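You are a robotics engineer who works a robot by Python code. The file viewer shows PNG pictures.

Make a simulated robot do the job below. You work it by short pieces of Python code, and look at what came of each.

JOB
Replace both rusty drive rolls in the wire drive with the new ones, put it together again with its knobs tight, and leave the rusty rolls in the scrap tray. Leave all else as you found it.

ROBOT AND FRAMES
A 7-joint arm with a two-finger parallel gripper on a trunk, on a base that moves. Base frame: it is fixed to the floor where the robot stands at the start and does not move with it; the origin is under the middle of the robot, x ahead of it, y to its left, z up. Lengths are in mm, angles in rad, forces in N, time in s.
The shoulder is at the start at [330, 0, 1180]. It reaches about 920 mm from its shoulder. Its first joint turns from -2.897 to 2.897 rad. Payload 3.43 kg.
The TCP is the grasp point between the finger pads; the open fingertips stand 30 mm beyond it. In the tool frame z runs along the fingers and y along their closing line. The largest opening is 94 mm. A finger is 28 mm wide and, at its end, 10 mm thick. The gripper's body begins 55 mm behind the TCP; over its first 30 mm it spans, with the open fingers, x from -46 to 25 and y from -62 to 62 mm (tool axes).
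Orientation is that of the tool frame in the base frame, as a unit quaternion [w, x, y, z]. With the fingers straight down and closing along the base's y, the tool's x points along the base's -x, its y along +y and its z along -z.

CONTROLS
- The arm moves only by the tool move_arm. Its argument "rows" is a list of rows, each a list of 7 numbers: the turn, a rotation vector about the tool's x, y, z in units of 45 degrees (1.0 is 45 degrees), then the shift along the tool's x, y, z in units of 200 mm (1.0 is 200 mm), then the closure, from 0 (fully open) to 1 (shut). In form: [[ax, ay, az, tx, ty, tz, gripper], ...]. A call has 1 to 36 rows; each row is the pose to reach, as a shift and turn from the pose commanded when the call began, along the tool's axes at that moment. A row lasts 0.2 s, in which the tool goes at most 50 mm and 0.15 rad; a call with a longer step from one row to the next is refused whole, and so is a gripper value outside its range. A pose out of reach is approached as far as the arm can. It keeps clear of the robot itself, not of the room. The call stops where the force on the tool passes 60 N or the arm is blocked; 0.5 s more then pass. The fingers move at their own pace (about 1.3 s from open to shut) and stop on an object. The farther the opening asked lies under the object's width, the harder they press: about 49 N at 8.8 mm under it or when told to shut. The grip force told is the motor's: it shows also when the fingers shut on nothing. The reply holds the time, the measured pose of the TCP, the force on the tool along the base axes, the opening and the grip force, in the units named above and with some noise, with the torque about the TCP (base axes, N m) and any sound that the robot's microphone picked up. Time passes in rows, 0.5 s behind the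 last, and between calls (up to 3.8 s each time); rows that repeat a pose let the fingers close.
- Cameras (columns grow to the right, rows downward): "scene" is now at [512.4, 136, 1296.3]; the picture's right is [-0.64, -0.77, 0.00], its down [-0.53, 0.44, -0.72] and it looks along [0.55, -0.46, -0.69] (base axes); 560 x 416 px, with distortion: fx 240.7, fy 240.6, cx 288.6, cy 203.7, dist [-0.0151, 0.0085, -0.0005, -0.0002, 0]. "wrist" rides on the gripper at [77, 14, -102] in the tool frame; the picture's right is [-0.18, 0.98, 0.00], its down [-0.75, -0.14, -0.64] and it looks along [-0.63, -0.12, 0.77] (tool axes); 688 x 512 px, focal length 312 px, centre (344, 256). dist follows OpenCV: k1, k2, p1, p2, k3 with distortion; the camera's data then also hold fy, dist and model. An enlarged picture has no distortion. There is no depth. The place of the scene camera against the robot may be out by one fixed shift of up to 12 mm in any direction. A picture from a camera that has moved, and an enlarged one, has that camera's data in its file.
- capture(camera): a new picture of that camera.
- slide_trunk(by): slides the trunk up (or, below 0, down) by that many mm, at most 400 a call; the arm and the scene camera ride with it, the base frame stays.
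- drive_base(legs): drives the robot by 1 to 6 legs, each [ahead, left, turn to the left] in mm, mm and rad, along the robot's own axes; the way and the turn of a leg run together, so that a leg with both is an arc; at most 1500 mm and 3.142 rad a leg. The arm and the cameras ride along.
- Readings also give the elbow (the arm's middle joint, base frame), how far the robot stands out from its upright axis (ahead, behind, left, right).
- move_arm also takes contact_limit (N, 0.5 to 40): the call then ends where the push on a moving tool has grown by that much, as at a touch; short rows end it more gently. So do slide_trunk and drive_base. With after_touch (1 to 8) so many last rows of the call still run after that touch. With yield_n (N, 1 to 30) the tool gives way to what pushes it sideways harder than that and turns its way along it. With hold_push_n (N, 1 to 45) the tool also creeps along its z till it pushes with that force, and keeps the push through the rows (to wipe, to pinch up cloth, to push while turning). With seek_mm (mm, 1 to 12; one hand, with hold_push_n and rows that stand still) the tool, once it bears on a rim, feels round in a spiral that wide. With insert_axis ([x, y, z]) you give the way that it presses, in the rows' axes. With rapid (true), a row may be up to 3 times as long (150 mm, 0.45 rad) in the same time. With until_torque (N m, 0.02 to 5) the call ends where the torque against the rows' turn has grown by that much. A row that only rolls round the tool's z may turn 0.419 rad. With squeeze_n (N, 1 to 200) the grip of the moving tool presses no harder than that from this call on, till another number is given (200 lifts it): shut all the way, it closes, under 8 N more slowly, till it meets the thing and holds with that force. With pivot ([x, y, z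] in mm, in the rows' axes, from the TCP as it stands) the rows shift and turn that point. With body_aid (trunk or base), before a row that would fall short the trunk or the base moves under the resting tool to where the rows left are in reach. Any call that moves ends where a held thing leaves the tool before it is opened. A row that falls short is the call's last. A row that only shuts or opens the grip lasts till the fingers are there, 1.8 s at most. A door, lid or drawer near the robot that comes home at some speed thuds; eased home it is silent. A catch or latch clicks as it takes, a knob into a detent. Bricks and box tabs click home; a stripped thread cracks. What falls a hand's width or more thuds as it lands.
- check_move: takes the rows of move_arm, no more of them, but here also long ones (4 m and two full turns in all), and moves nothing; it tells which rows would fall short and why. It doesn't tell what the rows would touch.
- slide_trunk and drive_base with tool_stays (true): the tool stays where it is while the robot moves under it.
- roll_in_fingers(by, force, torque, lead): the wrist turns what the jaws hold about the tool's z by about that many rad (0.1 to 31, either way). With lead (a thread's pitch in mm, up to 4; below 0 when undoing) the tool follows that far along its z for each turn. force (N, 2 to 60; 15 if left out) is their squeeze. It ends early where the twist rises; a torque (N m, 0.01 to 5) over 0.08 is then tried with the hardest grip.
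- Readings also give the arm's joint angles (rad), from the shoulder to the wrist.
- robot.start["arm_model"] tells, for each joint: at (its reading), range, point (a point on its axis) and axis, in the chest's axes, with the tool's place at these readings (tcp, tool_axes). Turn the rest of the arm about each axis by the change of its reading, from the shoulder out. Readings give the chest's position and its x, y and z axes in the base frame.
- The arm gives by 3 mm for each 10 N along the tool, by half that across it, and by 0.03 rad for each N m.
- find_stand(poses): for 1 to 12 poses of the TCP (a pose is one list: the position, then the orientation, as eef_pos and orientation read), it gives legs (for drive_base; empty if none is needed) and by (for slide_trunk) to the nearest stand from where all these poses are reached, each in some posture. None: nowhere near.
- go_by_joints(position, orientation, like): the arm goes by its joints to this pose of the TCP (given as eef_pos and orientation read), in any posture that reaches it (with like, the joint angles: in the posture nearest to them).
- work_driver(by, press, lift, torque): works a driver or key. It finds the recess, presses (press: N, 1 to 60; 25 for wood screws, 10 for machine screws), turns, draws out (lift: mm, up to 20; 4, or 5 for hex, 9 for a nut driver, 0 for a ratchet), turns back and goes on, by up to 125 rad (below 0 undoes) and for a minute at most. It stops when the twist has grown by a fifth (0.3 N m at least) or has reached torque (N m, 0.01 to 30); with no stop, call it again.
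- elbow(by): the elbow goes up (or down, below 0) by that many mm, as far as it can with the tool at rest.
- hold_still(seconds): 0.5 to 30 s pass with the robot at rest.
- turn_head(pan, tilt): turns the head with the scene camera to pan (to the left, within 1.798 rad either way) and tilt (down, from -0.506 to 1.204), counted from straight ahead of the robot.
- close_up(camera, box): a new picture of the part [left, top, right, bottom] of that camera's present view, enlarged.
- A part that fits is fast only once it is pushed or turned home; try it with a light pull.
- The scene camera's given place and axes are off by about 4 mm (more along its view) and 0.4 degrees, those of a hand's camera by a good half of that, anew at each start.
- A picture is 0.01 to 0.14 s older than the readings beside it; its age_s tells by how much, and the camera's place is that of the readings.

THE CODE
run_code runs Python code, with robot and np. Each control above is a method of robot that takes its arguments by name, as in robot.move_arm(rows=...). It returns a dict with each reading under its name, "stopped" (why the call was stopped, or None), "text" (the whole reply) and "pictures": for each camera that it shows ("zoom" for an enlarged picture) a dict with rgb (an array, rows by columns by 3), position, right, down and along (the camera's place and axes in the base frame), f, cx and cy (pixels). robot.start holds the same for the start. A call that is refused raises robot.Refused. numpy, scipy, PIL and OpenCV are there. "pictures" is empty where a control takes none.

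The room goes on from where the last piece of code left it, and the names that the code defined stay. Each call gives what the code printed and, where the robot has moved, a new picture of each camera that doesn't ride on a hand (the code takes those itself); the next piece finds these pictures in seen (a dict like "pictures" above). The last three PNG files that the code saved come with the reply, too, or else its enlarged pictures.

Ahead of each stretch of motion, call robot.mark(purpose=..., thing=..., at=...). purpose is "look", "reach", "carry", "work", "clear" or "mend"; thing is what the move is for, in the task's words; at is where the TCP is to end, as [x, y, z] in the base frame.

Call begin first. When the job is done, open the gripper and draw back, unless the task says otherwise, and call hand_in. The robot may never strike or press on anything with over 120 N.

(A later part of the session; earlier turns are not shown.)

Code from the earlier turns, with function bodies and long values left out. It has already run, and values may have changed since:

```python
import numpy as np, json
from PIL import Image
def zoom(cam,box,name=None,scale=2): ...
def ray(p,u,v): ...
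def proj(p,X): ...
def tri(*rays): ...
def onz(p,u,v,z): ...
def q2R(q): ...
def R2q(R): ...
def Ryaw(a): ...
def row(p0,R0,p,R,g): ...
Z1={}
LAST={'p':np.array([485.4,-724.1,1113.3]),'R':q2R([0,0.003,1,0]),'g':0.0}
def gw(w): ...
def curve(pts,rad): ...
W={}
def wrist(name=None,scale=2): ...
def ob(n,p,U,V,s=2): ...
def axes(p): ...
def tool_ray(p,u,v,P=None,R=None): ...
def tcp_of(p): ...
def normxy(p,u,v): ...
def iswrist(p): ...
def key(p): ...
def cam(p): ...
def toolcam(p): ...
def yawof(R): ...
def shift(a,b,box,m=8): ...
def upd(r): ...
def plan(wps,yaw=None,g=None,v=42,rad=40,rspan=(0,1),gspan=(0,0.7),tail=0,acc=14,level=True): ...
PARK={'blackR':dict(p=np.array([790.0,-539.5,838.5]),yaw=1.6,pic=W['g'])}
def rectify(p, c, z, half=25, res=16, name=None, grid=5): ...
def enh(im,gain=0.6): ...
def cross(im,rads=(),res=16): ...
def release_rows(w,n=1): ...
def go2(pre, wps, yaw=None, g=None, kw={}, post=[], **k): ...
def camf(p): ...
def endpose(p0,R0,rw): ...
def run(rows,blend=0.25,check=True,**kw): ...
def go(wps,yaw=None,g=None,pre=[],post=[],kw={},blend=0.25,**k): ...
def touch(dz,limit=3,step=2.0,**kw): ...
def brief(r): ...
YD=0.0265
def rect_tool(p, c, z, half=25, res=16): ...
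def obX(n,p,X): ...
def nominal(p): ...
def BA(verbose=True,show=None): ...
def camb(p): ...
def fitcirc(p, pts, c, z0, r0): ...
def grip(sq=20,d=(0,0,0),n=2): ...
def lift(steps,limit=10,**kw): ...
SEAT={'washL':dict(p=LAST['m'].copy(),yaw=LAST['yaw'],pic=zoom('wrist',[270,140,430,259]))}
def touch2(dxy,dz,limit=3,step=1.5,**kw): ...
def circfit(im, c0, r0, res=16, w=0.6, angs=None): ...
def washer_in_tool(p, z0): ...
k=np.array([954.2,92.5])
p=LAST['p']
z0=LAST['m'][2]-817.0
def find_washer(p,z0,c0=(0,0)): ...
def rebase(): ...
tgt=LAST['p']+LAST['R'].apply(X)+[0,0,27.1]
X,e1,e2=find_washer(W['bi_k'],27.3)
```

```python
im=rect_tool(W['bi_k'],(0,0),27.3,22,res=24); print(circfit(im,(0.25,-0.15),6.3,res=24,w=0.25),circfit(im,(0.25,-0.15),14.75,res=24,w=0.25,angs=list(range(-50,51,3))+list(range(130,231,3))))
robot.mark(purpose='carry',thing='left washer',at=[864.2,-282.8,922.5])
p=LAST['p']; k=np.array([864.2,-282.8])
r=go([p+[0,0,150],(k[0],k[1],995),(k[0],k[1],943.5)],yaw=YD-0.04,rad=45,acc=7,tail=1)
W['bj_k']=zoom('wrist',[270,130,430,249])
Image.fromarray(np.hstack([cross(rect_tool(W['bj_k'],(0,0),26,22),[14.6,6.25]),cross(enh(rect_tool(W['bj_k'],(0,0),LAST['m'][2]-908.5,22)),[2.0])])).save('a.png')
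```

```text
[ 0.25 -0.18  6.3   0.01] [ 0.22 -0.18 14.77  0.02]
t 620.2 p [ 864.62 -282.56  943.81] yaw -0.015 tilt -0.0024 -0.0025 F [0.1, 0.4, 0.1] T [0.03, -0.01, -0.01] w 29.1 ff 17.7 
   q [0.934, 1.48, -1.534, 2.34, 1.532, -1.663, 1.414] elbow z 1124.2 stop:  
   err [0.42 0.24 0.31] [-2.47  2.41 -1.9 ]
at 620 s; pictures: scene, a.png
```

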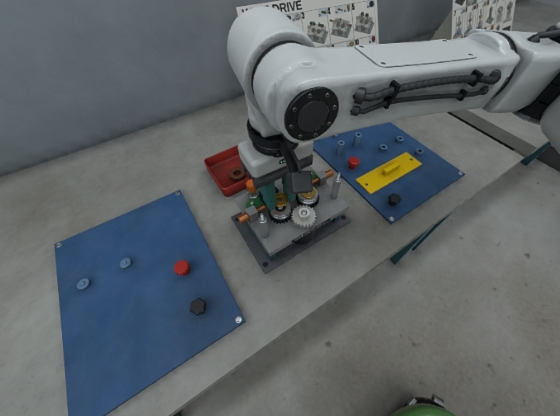

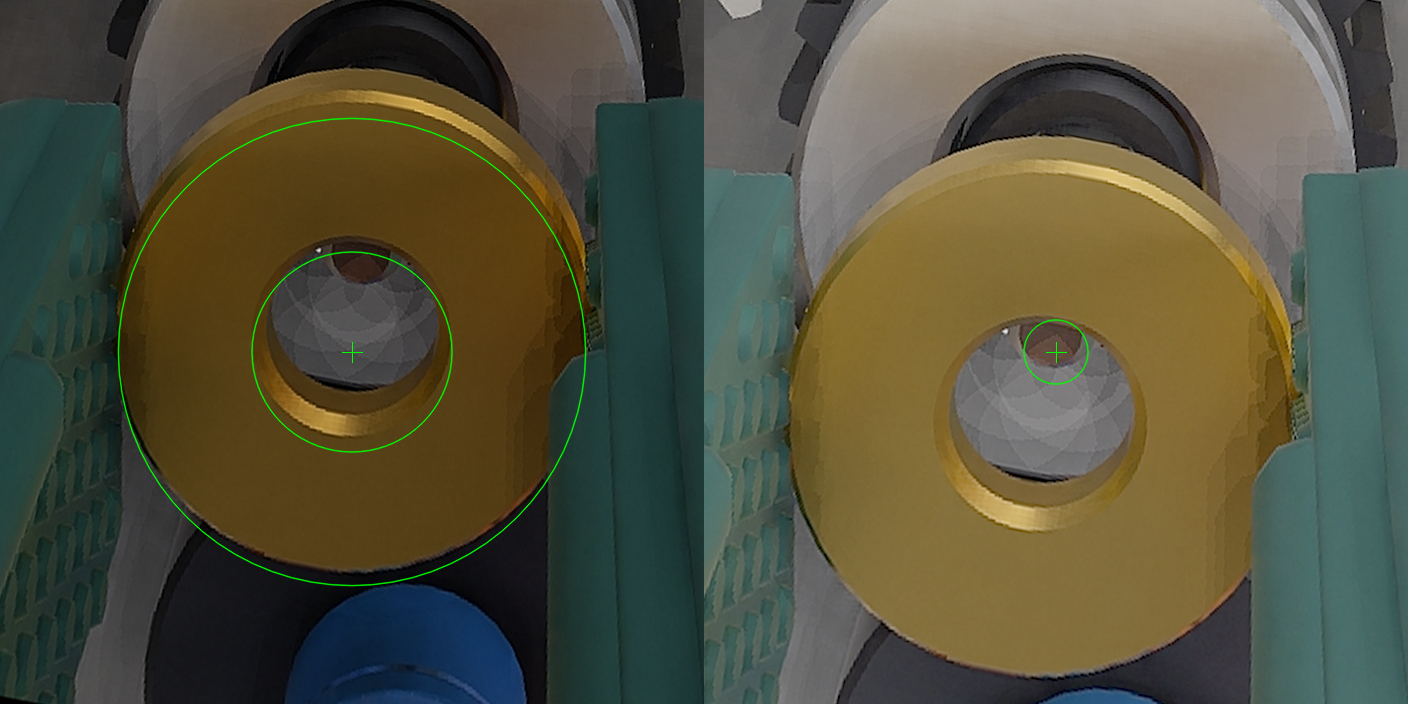

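```python
r=touch2((0,-0.3),25,limit=3.5,step=1.8)
W['bk_k']=zoom('wrist',[270,140,430,259])
Image.fromarray(np.hstack([cross(rect_tool(W['bk_k'],(0,0),26,22),[6.25]),cross(rect_tool(SEAT['washL']['pic'],(0,0),27.1,22),[6.25])])).save('a.png')
```

```text
t 623.7 p [ 865.04 -283.14  921.66] yaw -0.014 tilt -0.0009 -0.0023 F [-0.9, -0.1, 1.6] T [0.01, -0.03, 0.01] w 29.1 ff 18.2 
   q [0.939, 1.449, -1.599, 2.335, 1.466, -1.637, 1.405] elbow z 1111.2 stop: stopped in row 14: the force on the tool changed by as much as was asked; the commanded pose now lies on the row's line, as far along as the tool got
at 624 s; pictures: scene, a.png
```

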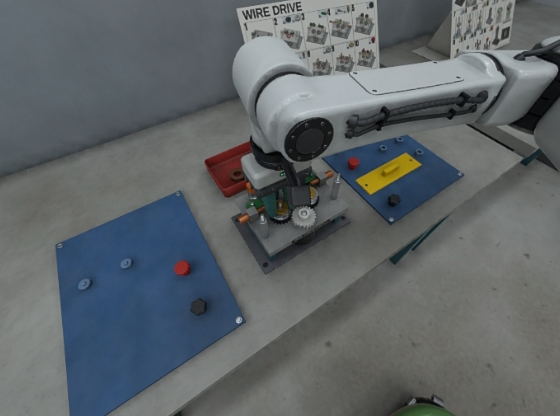

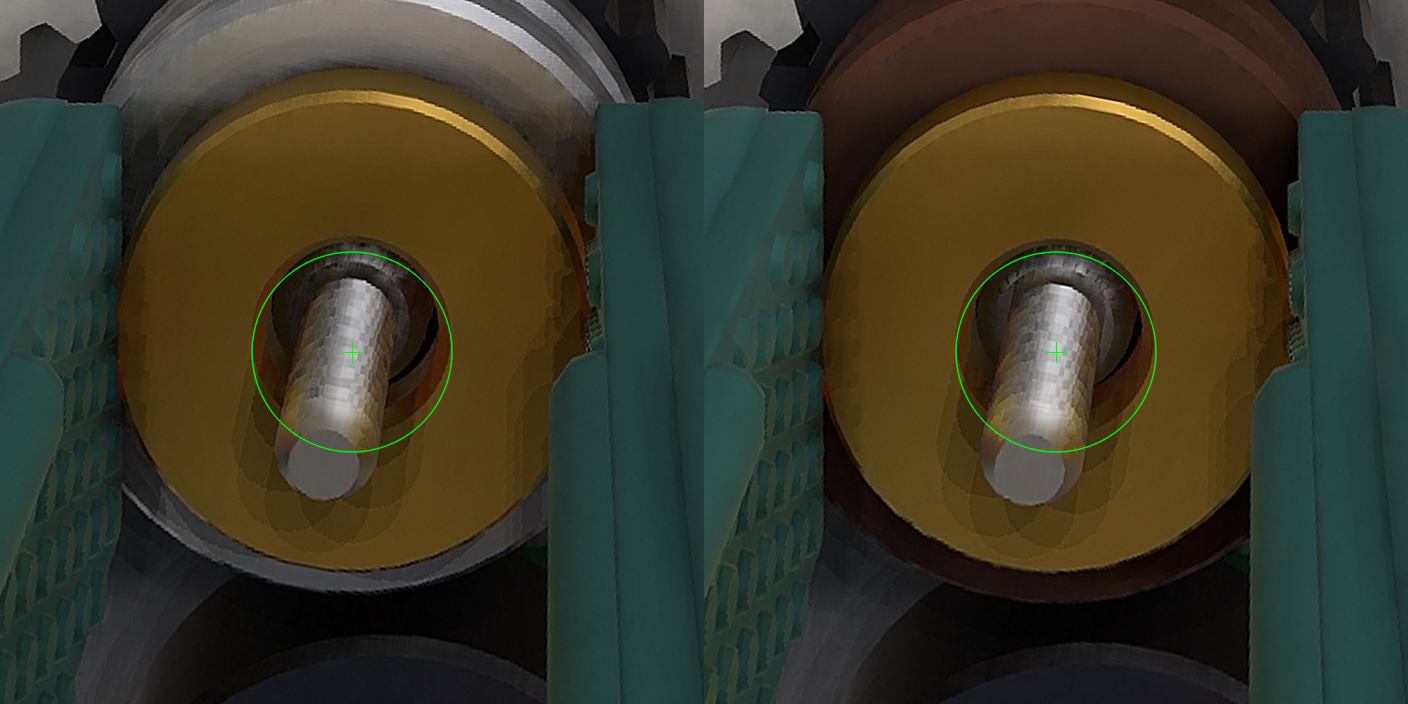

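```python
k=PARK['redL']['p']; print(k,PARK['redL']['yaw'])
robot.mark(purpose='reach',thing='left red knob',at=[880.5,-76.3,847])
p=LAST['p']
r=go([p+[0,0,75],(880.5,-76.3,995),(880.5,-76.3,866)],yaw=PARK['redL']['yaw'],pre=release_rows(38),rspan=(0.12,0.88),rad=45,acc=8,tail=1)
W['bl_k']=zoom('wrist',[270,130,430,249])
Image.fromarray(np.hstack([cross(enh(rect_tool(W['bl_k'],(0,0),LAST['m'][2]-831.5,20),0.8),[11.8]),cross(enh(rect_tool(PARK['redL']['pic'],(0,0),15.5,20),0.8),[11.8])])).save('a.png')
```

```text
[880.78 -76.67 846.92] 2.1039625360817604
t 629.9 p [879.99 -75.24 867.69] yaw 2.101 tilt -0.0046 0.0025 F [-0.3, -0.3, 0.7] T [-0.01, 0.01, -0.01] w 38.5 ff 0.1 
   q [0.379, 1.389, -1.676, 2.035, 1.367, -1.56, -0.438] elbow z 1084.0 stop:  
   err [-0.51  1.06  1.69] [ 2.52  4.6  -2.66]
at 630 s; pictures: scene, a.png
```

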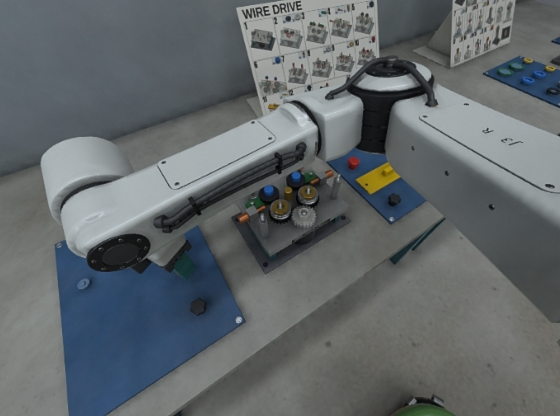

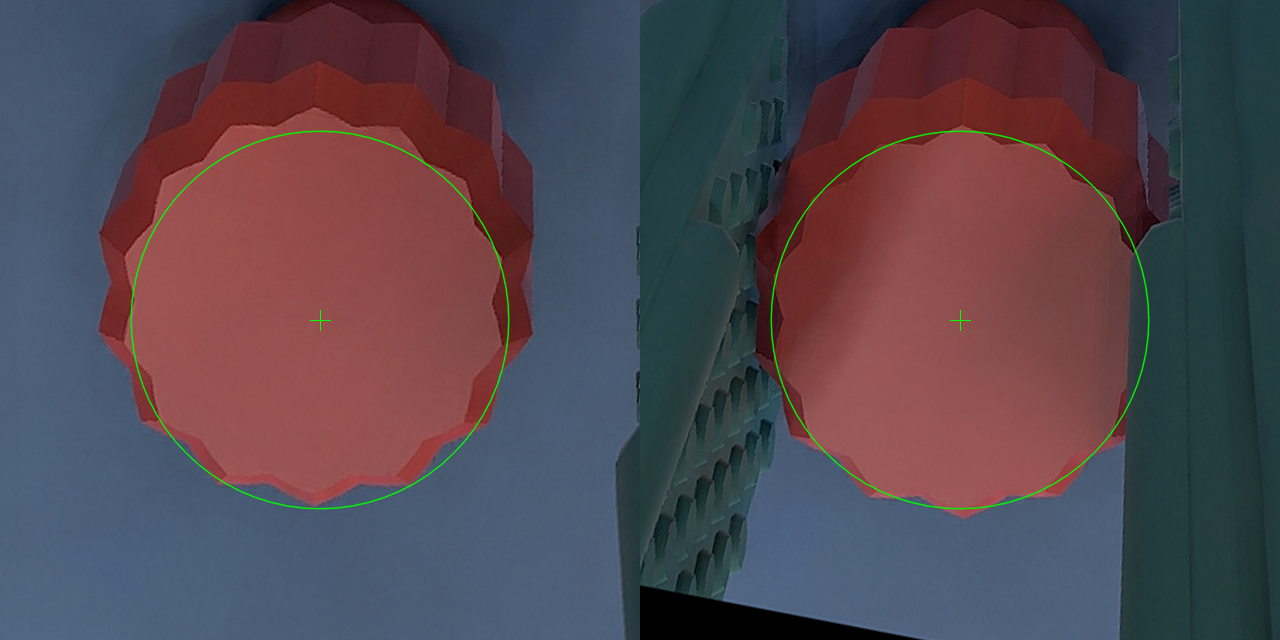

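```python
r=go([(880.7,-76.3,858),(880.7,-76.3,846.8)],v=6,acc=4,rad=3,post=[1.0,1.0],kw=dict(squeeze_n=20))
W['bm_k']=zoom('wrist',[280,150,420,254])
Image.fromarray(np.hstack([cross(enh(rect_tool(W['bm_k'],(0,0),15.5,20),0.8),[12.1]),cross(enh(rect_tool(PARK['redL']['pic'],(0,0),15.5,20),0.8),[12.1])])).save('a.png')
```

```text
t 632.9 p [879.96 -75.75 847.46] yaw 2.102 tilt 0.0021 -0.0053 F [0.1, -0.4, -0.1] T [-0.03, 0.02, 0.0] w 26.0 ff 18.7 
   q [0.377, 1.361, -1.71, 2.025, 1.319, -1.545, -0.438] elbow z 1070.0 stop:  {'mean force': [-0.22, -0.08, -0.28]}
   err [-0.74  0.55  0.66] [-5.32 -2.15 -1.22]
at 633 s; pictures: scene, a.png
```

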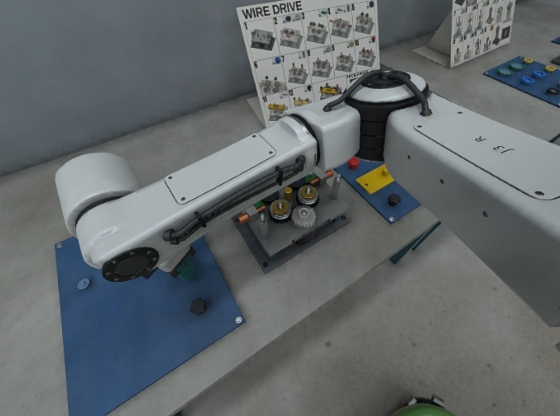

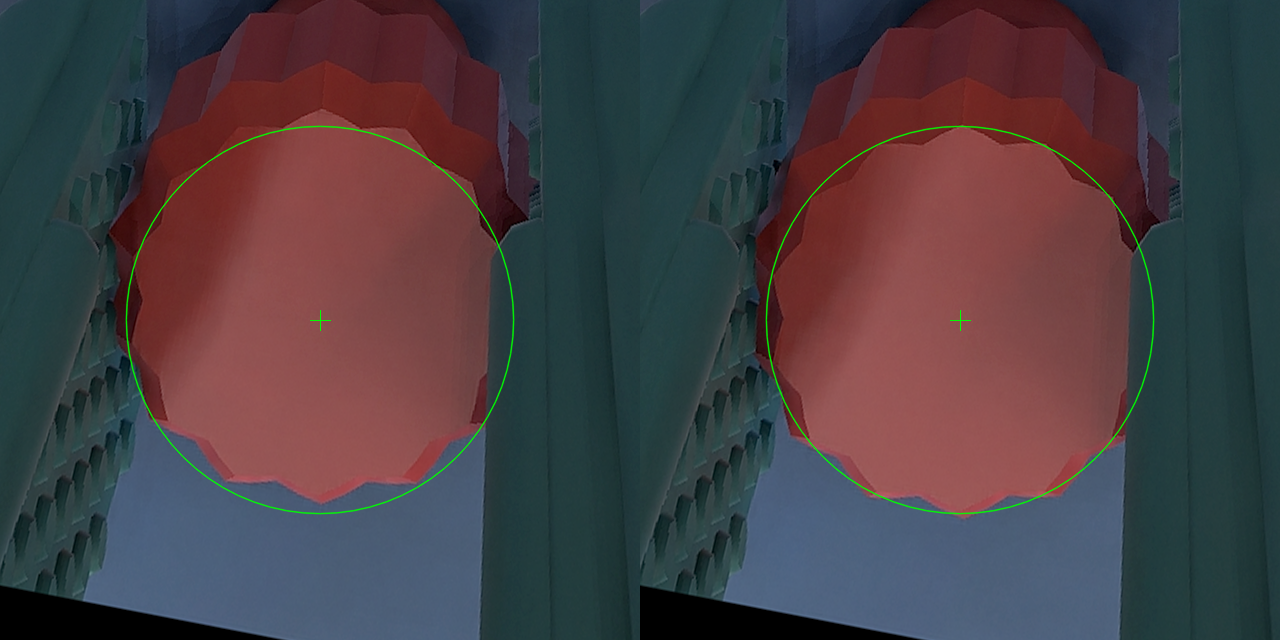

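```python
def tcp_for(axis,off,yaw):
    return np.array(axis[:2])-Ryaw(yaw).apply([off[0],off[1],0])[:2]
YS=4.0; off=(0.9,0.0); k=tcp_for((863.6,-282.8),off,YS)
robot.mark(purpose='carry',thing='left red knob',at=[k[0],k[1],942])
p=LAST['p']
r=go([p+[0,0,155],(k[0],k[1],1003),(k[0],k[1],974)],yaw=YS,rspan=(0.05,0.9),rad=35,acc=8,tail=1)
W['bn_k']=zoom('wrist',[270,100,430,219],'b.png')
im=rect_tool(W['bn_k'],(0,0),LAST['m'][2]-908.5,16); print(circfit(im,off,2.0,w=0.9))
Image.fromarray(np.hstack([cross(enh(im),[2.0]),cross(enh(rect_tool(W['bn_k'],(0,0),LAST['m'][2]-896,16)),[14.6,6.2])])).save('a.png')
```

```text
t 637.4 p [ 862.72 -283.6   974.12] yaw 4.000 tilt -0.0019 0.0003 F [0.1, 0.0, -0.1] T [0.02, 0.0, -0.01] w 26.0 ff 18.7 
   q [0.935, 1.508, -1.475, 2.342, 1.595, -1.682, -2.599] elbow z 1138.1 stop:  
   err [-0.29 -0.12  0.12] [0.33 1.93 0.14]
[ 0.42 -0.1   1.97  0.02]
at 637 s; pictures: scene, b.png, a.png
```

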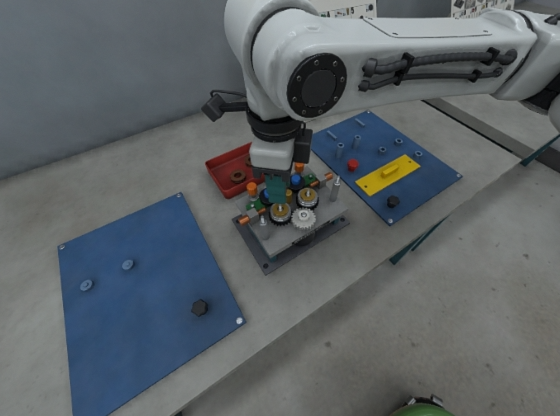

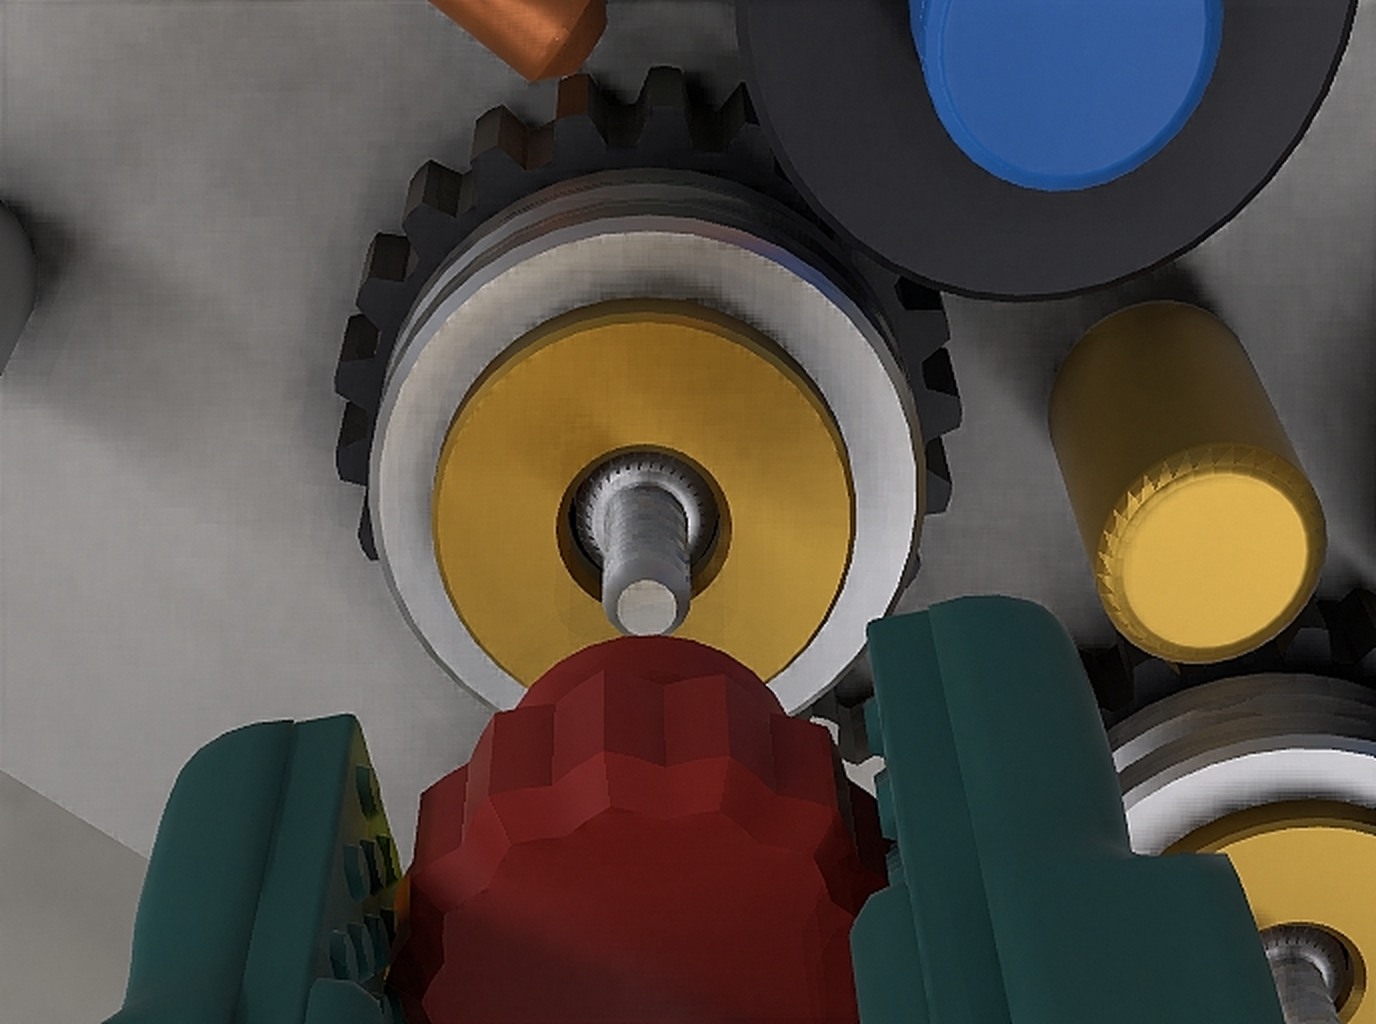

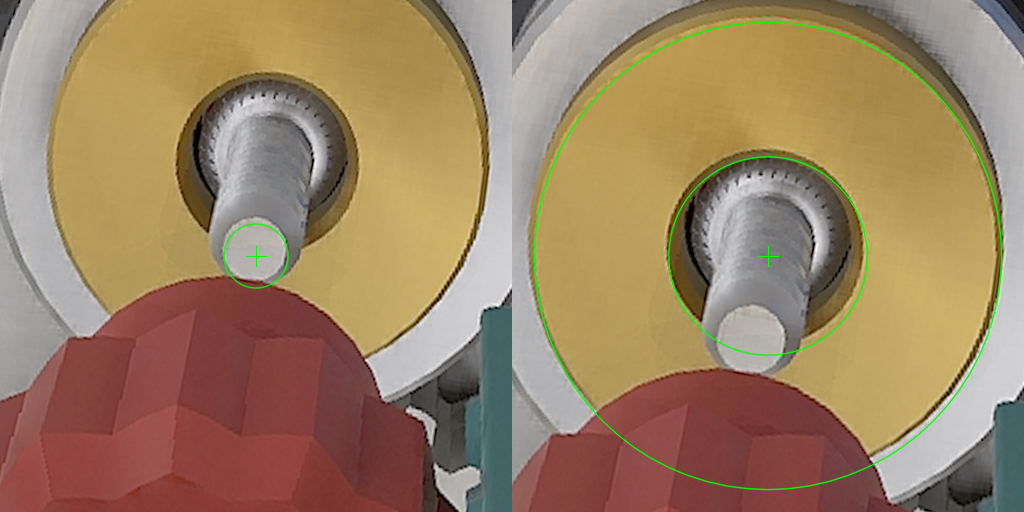

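```python
p=LAST['p']
rows=[row(p,LAST['R'],p+[-0.25,-0.3,-d],LAST['R'],1) for d in (4,9,14,18,21,23,24.5,26,27.5,29,30.5,32,33.5,35,36.5)]
r=run(rows,check=False,contact_limit=4)
W['bo_k']=zoom('wrist',[270,130,430,249],'a.png')
```

```text
t 640.9 p [ 862.48 -283.78  941.15] yaw 4.000 tilt -0.0041 0.0006 F [-0.7, 0.6, 1.2] T [-0.03, 0.06, 0.0] w 26.0 ff 18.4 
   q [0.944, 1.454, -1.559, 2.346, 1.499, -1.66, -2.608] elbow z 1119.9 stop: stopped in row 15: the force on the tool changed by as much as was asked; the commanded pose now lies on the row's line, as far along as the tool got
at 641 s; pictures: scene, a.png
```

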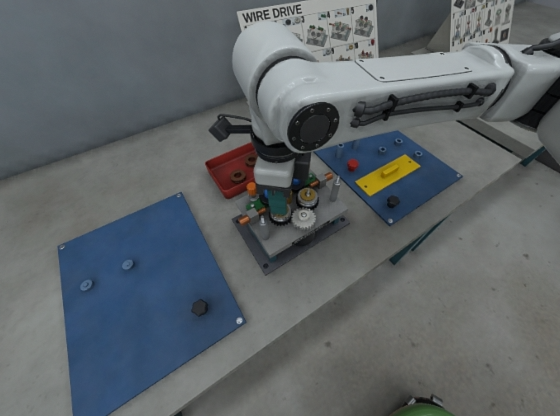

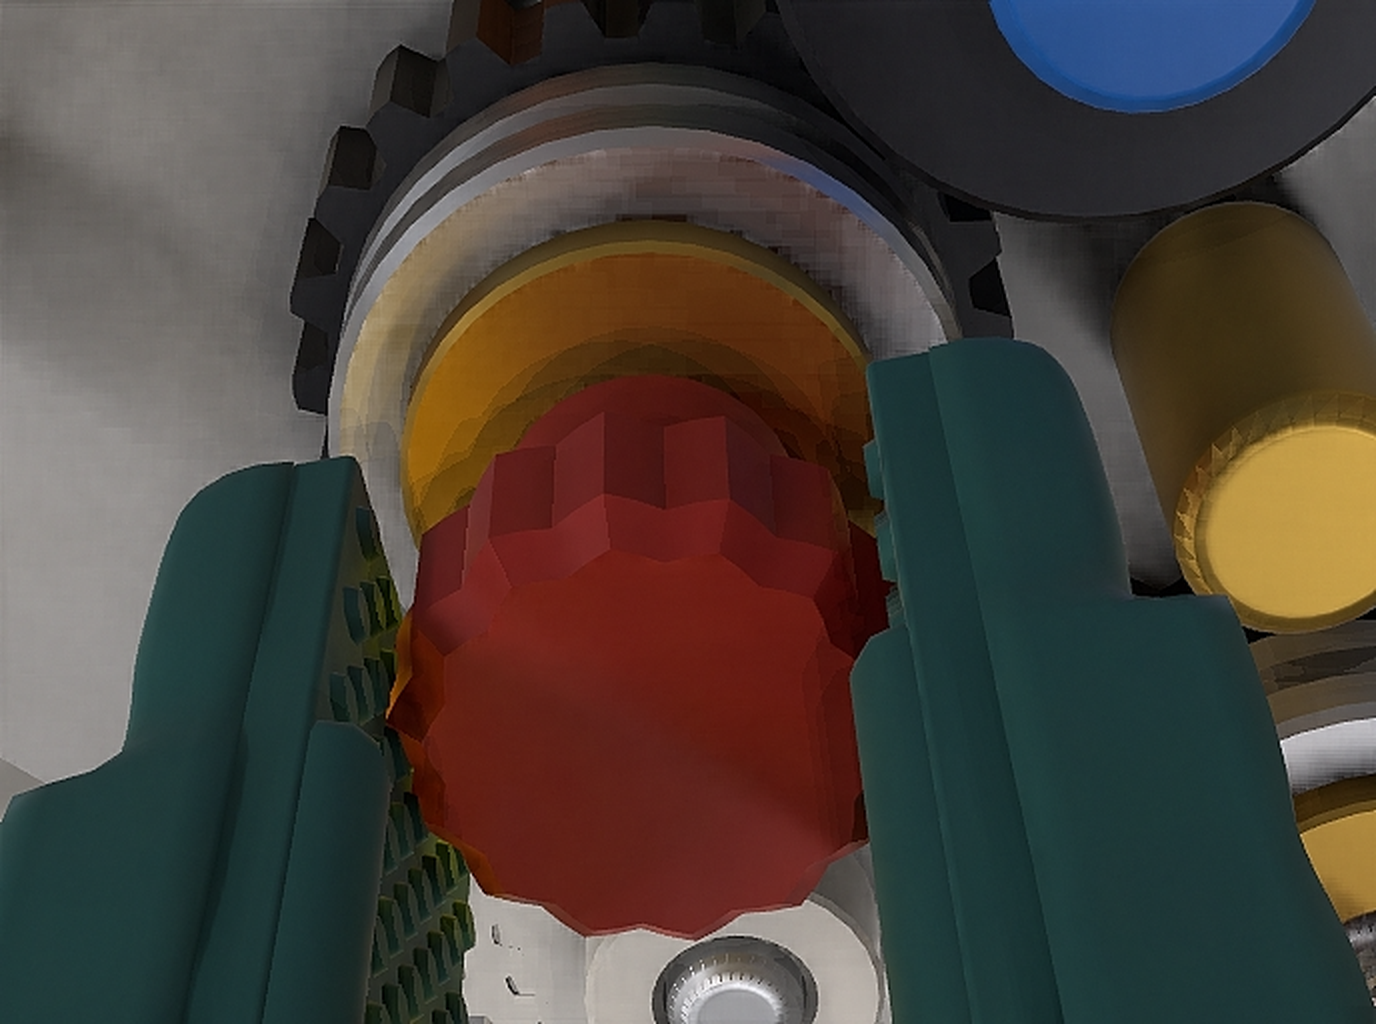

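```python
robot.mark(purpose='work',thing='left red knob (screw tight)',at=[863.4,-282.8,937])
r=upd(robot.roll_in_fingers(by=31,force=20,torque=0.7,lead=1.0)); brief(r); print(r['stopped'])
W['bp_k']=zoom('wrist',[270,130,430,249])
Image.fromarray(cross(enh(rect_tool(W['bp_k'],(0,0),15.9,22),0.8),[12.1])).save('a.png')
Z1['bp']=zoom('scene',[240,170,333,239],'b.png')
```

```text
t 702.7 p [ 864.16 -283.01  937.07] yaw -1.241 tilt 0.0007 -0.0173 F [0.0, 0.4, 0.0] T [0.02, 0.0, -0.01] w 40.9 ff 0.1 
   q [0.894, 1.134, -1.388, 2.339, 1.358, -2.012, 2.595] elbow z 1014.5 stop:  {'mean force': [-0.23, 0.1, -0.74], 'fingers rolled': 20.944, 'strokes': 7}
None
at 703 s; pictures: scene, a.png, b.png
```

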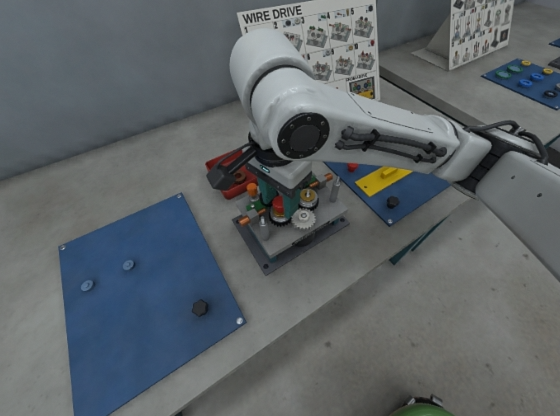

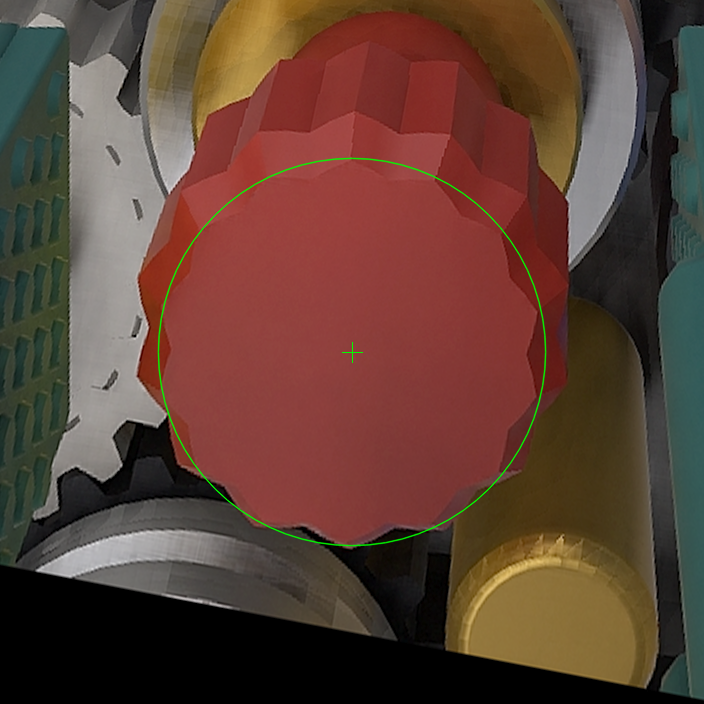

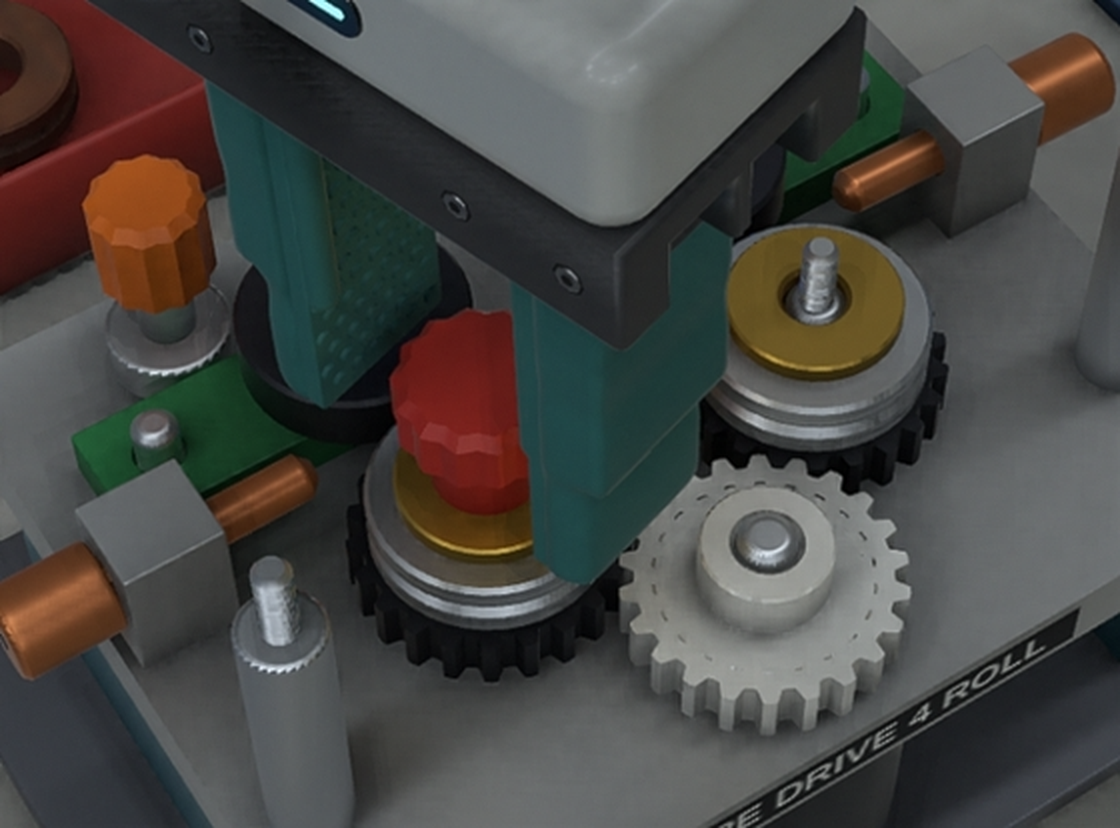

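```python
r=upd(robot.elbow(by=190)); brief(r)
LAST['g']=gw(40.9)
zt=LAST['R'].apply([0,0,1])
if np.hypot(zt[0],zt[1])>0.008:
    piv=LAST['p']+zt*22
    r=go([piv+[0,0,22]])
r=upd(robot.roll_in_fingers(by=15,force=20,torque=0.7,lead=1.0)); brief(r); print(r['text'])
W['bq_k']=zoom('wrist',[270,130,430,249])
Image.fromarray(cross(enh(rect_tool(W['bq_k'],(0,0),15.9,22),0.8),[12.1])).save('a.png')
Z1['bq']=zoom('scene',[240,170,333,239],'b.png')
```

```text
t 704.5 p [ 863.96 -282.98  937.07] yaw -1.241 tilt 0.0002 -0.0173 F [-0.2, -0.2, -1.5] T [0.03, 0.02, 0.01] w 40.9 ff 0.1 
   q [0.92, 1.674, -1.702, 2.342, 1.552, -1.422, 2.655] elbow z 1199.1 stop:  
t 704.9 p [ 864.03 -283.34  938.3 ] yaw -1.242 tilt 0.0006 0.0013 F [-0.1, 0.5, 0.6] T [0.02, -0.03, -0.01] w 40.9 ff 0.2 
   q [0.932, 1.667, -1.698, 2.344, 1.55, -1.412, 2.646] elbow z 1195.3 stop:  
   err [0.07 0.02 1.23] [ 1.33 -0.58 -1.16]
t 748.9 p [ 863.53 -282.66  936.4 ] yaw 0.461 tilt -0.0002 0.0063 F [1.0, 0.4, -0.5] T [0.01, 0.0, 0.02] w 40.2 ff 0.1 
   q [0.939, 1.358, -1.527, 2.34, 1.449, -1.745, 0.92] elbow z 1086.6 stop: it turns too hard, or the strokes slip, at about 0.48 N m {'mean force': [-0.28, 0.04, 0.42], 'fingers rolled': 4.259, 'strokes': 5}
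clock: 748.9
eef_pos: [863.6, -282.6, 936.8]
orientation: [0.0, -0.228, 0.974, 0.003]
ft_force: [1.0, 0.4, -0.5]
mean force: [-0.28, 0.04, 0.42]
torque: [0.01, 0.0, 0.02]
gripper_width: 40.2
finger_force: 0.1
joint angles: [0.939, 1.358, -1.527, 2.34, 1.449, -1.745, 0.92]
elbow: [703.8, -582.4, 1086.6]
trunk travel left (down, up): [-359.0, 251.0]
robot x, y, heading: [128.4, -309.9, -0.006]
stands out: [783.0, 450.0, 347.0, 348.0]
chest position: [460.1, -310.0, 1163.1]
chest axes: [[1.0, -0.0045, -0.0002], [0.0045, 1.0, 0.0], [0.0002, 0.0, 1.0]]
head pan, tilt: [-0.552, 0.948]
fingers rolled: 4.259
strokes: 5
stopped: it turns too hard, or the strokes slip, at about 0.48 N m
at 749 s; pictures: scene, a.png, b.png
```

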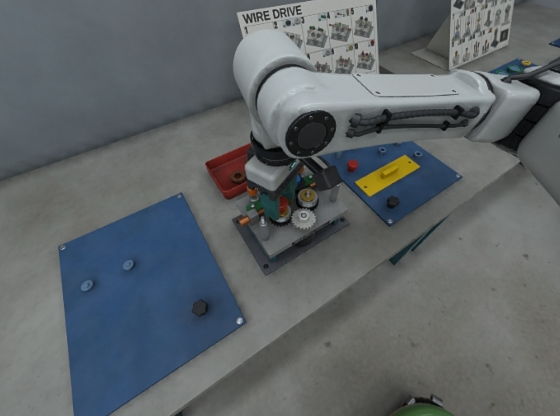

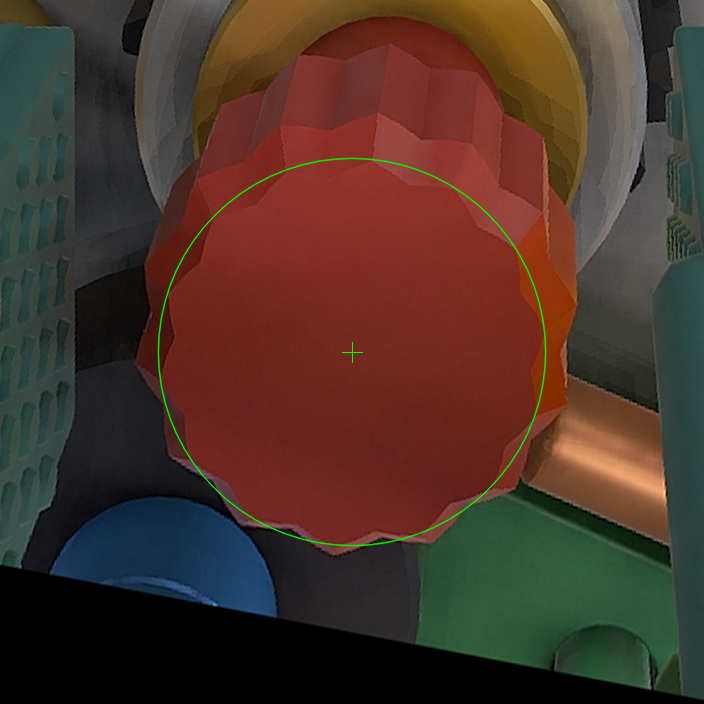

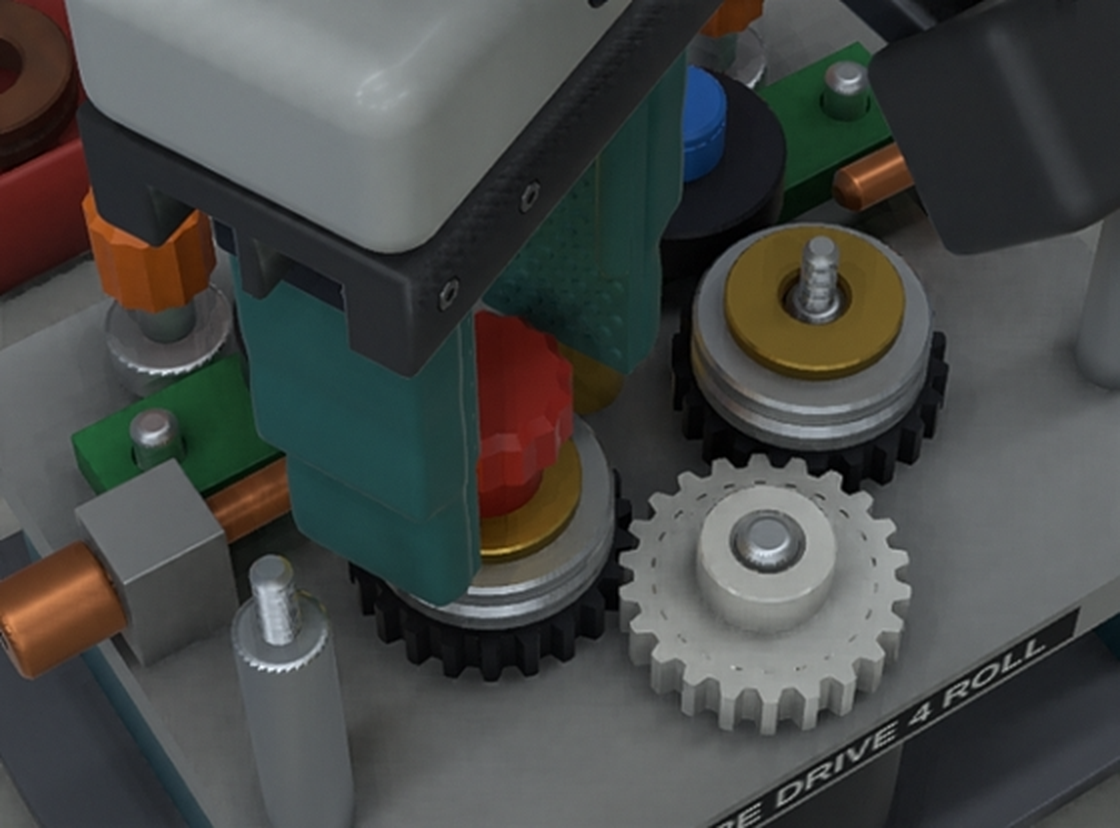

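```python
LAST['g']=gw(40.2)
print(PARK['redR']['p'],PARK['redR']['yaw'])
k=np.array([927.3,-534.0])+Ryaw(2.106).apply([0.5,0,0])[:2]
robot.mark(purpose='reach',thing='right red knob',at=[k[0],k[1],847])
p=LAST['p']
r=go([p+[0,0,62],(k[0],k[1],997),(k[0],k[1],866)],yaw=2.106,g=gw(37),rspan=(0.1,0.85),rad=40,acc=8,tail=1)
W['br_k']=zoom('wrist',[270,130,430,249])
Image.fromarray(cross(enh(rect_tool(W['br_k'],(0,0),LAST['m'][2]-831.5,20),0.8),[12.1])).save('a.png')
Z1['br']=zoom('scene',[240,170,333,239],'b.png')
```

```text
[ 926.92 -533.74  848.25] 2.1060724740880374
t 753.3 p [ 926.9  -534.55  866.29] yaw 2.100 tilt 0.0005 0.0012 F [-0.4, 0.6, 0.1] T [-0.04, 0.02, -0.01] w 37.7 ff 0.0 
   q [1.269, 1.356, -1.649, 1.892, 1.34, -1.564, -1.471] elbow z 1080.4 stop:  
   err [-0.65 -0.12  0.29] [ 1.24 -0.53 -5.69]
at 753 s; pictures: scene, a.png, b.png
```

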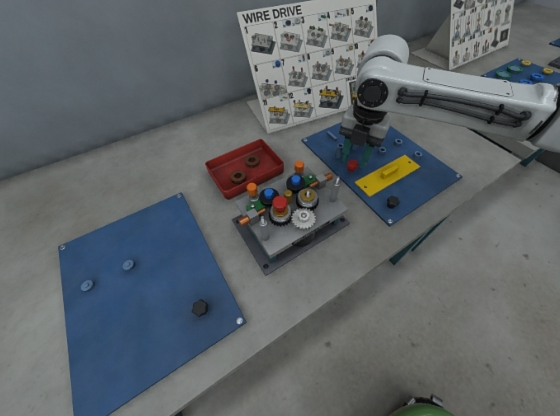

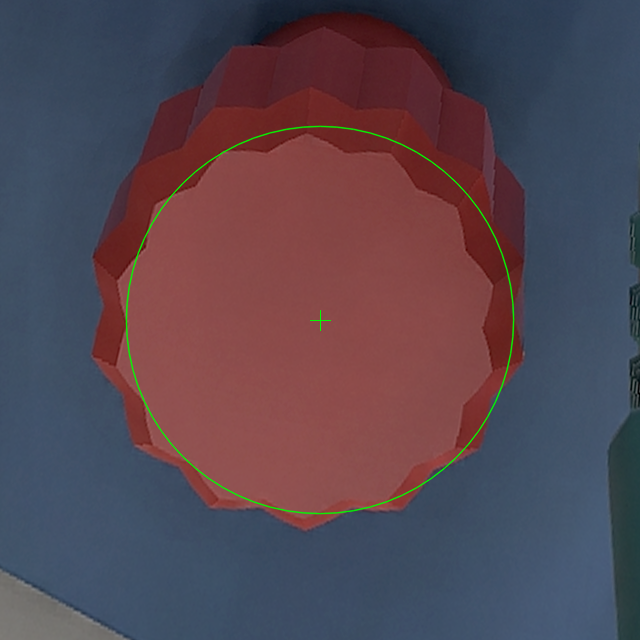

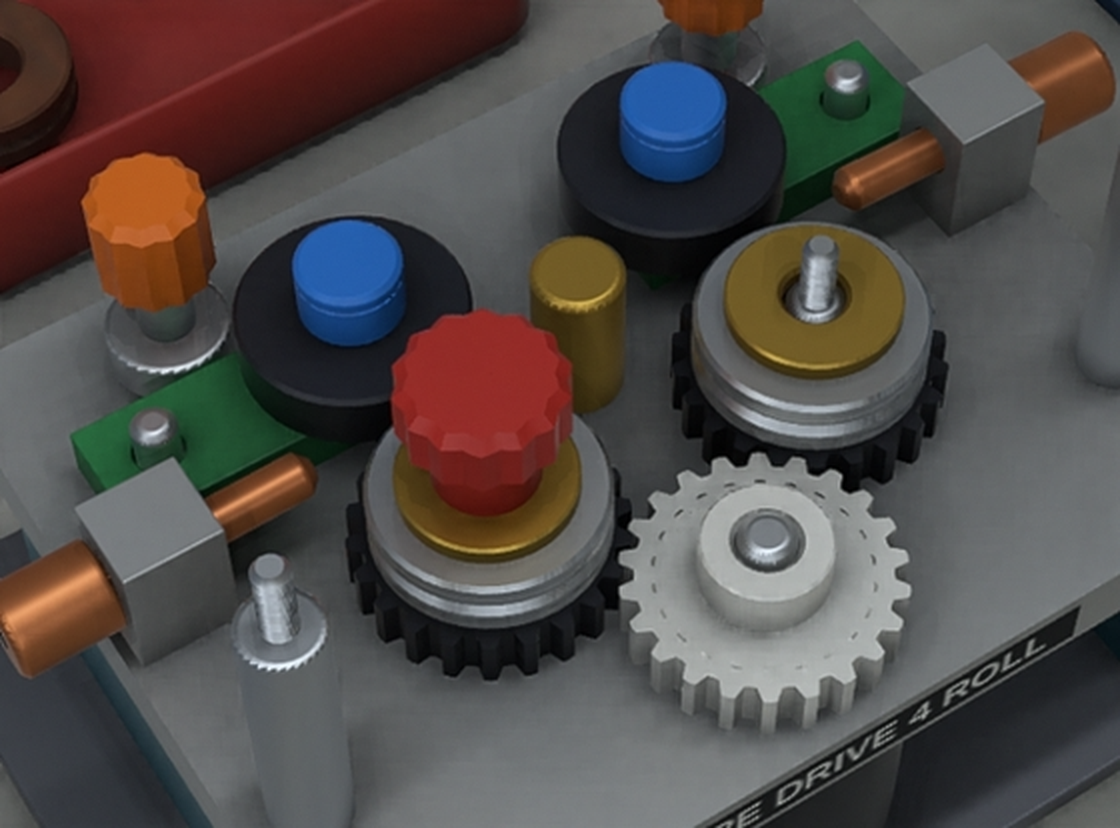

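```python
r=go([(927.7,-533.8,858),(927.7,-533.8,847.0)],v=6,acc=4,rad=3,post=[1.0,1.0],kw=dict(squeeze_n=20))
W['bs_k']=zoom('wrist',[280,150,420,254]); zg=LAST['m'][2]
YS=3.85; k=tcp_for((865.4,-346.8),(0,0),YS)
robot.mark(purpose='carry',thing='right red knob',at=[k[0],k[1],942])
p=LAST['p']
r=go([p+[0,0,155],(k[0],k[1],1003),(k[0],k[1],974)],yaw=YS,rspan=(0.08,0.9),rad=35,acc=8,tail=1)
W['bt_k']=zoom('wrist',[270,100,430,219]); W['bt_h']=zoom('wrist',[280,150,420,254])
im=rect_tool(W['bt_k'],(0,0),LAST['m'][2]-908.5,20); print(circfit(im,(0,0),2.0,w=0.9))
Image.fromarray(np.hstack([cross(enh(im),[2.0]),cross(enh(rect_tool(W['bt_h'],(0,0),15.7,20),0.7),[12.1])])).save('a.png')
```

```text
t 756.1 p [ 928.09 -534.06  846.82] yaw 2.102 tilt -0.0004 0.0005 F [-1.0, -0.4, 0.6] T [0.02, 0.03, -0.02] w 25.9 ff 19.1 
   q [1.265, 1.328, -1.677, 1.873, 1.307, -1.545, -1.482] elbow z 1072.1 stop:  {'mean force': [-0.51, 0.29, 1.01]}
   err [ 0.39 -0.26 -0.18] [ 0.47  0.38 -2.74]
t 760.4 p [ 865.5  -345.75  974.1 ] yaw 3.850 tilt -0.0002 -0.0048 F [-0.3, -0.1, -0.4] T [0.01, 0.05, 0.03] w 25.9 ff 19.4 
   q [1.086, 1.513, -1.485, 2.337, 1.587, -1.676, -2.606] elbow z 1143.9 stop:  
   err [0.1  1.05 0.1 ] [-4.84  0.21 -0.47]
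[-0.97 -0.16  1.98  0.02]
at 760 s; pictures: scene, a.png
```

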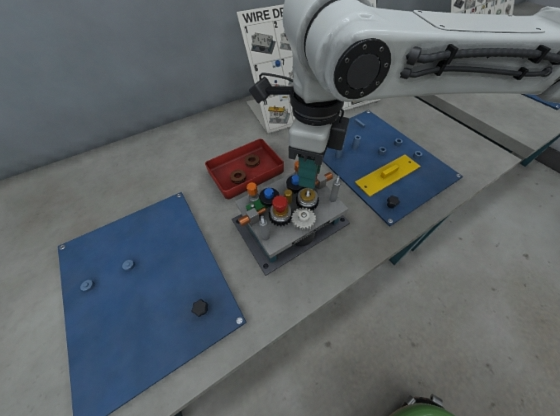

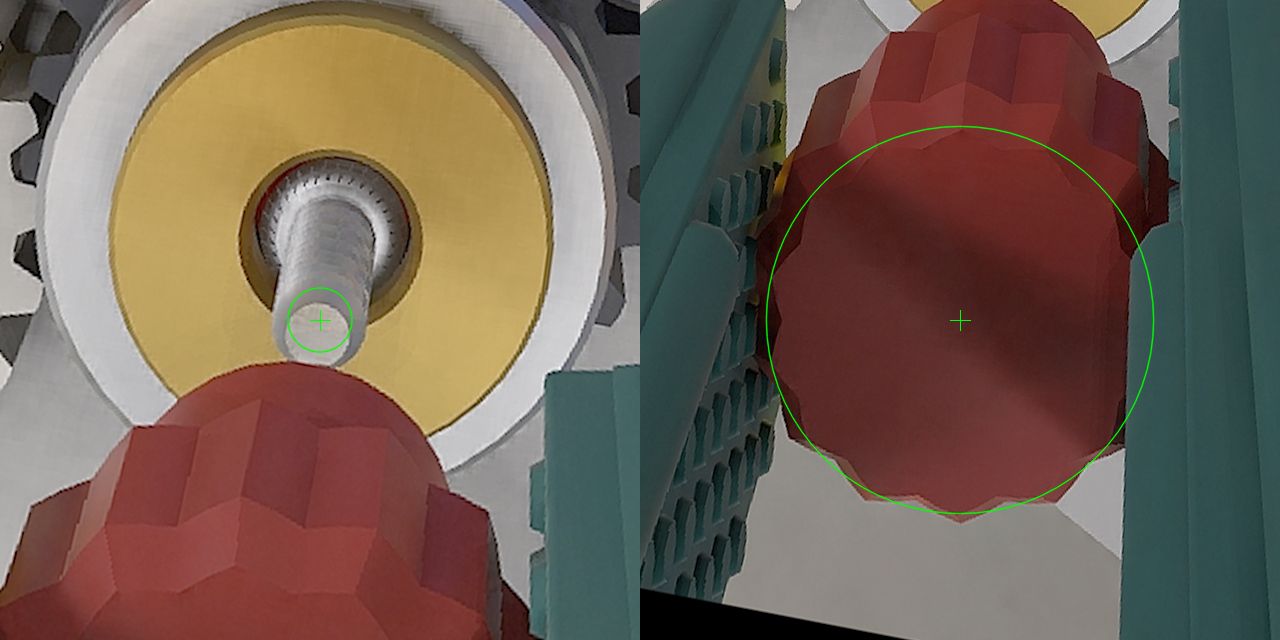

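```python
p=LAST['p']
rows=[row(p,LAST['R'],p+[-0.55,-0.4,-d],LAST['R'],1) for d in (4,9,14,18,21,23,24.5,26,27.5,29,30.5,32,33.5,35,36.5)]
r=run(rows,check=False,contact_limit=4)
W['bu_k']=zoom('wrist',[270,130,430,249],'a.png',scale=1.3)
```

```text
t 762.9 p [ 865.02 -348.47  948.14] yaw 3.850 tilt 0.0015 -0.0020 F [1.0, 0.4, -0.3] T [0.05, -0.03, 0.0] w 25.9 ff 18.9 
   q [1.098, 1.473, -1.546, 2.342, 1.515, -1.658, -2.613] elbow z 1124.7 stop: stopped in row 10: the force on the tool changed by as much as was asked; the commanded pose now lies on the row's line, as far along as the tool got
at 763 s; pictures: scene, a.png
```

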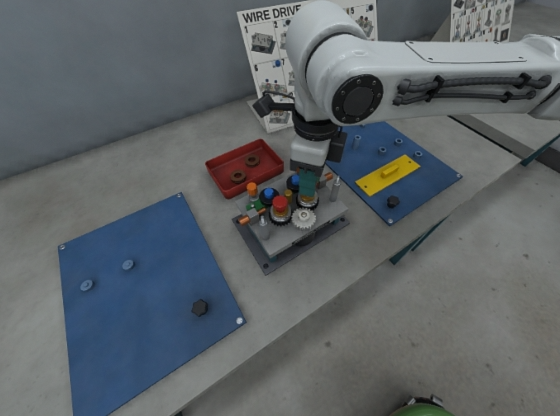

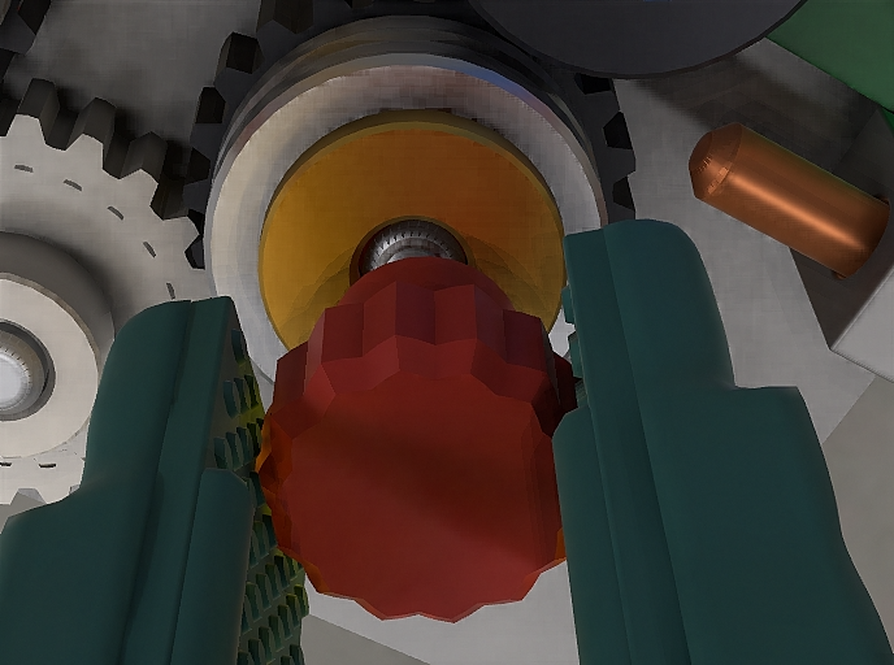

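```python
an=list(range(-75,76,3))
im=rect_tool(W['bu_k'],(0,0),LAST['m'][2]-896,22); a=circfit(im,(0.8,-0.7),14.62,w=0.5,angs=an); print(a)
im0=rect_tool(W['bt_k'],(0,0),974.1-896,22); print(circfit(im0,(-0.9,-0.1),14.62,w=0.4,angs=an),circfit(im0,(-0.9,-0.1),6.2,w=0.4,angs=an))
Image.fromarray(np.hstack([cross(enh(im),[14.62,6.2]),cross(enh(im0),[14.62,6.2])])).save('a.png')
```

```text
[ 1.65 -0.63 14.48  0.02]
[-0.39 -0.23 14.5   0.02] [-1.18 -0.24  6.46  0.09]
at 763 s; pictures: a.png
```

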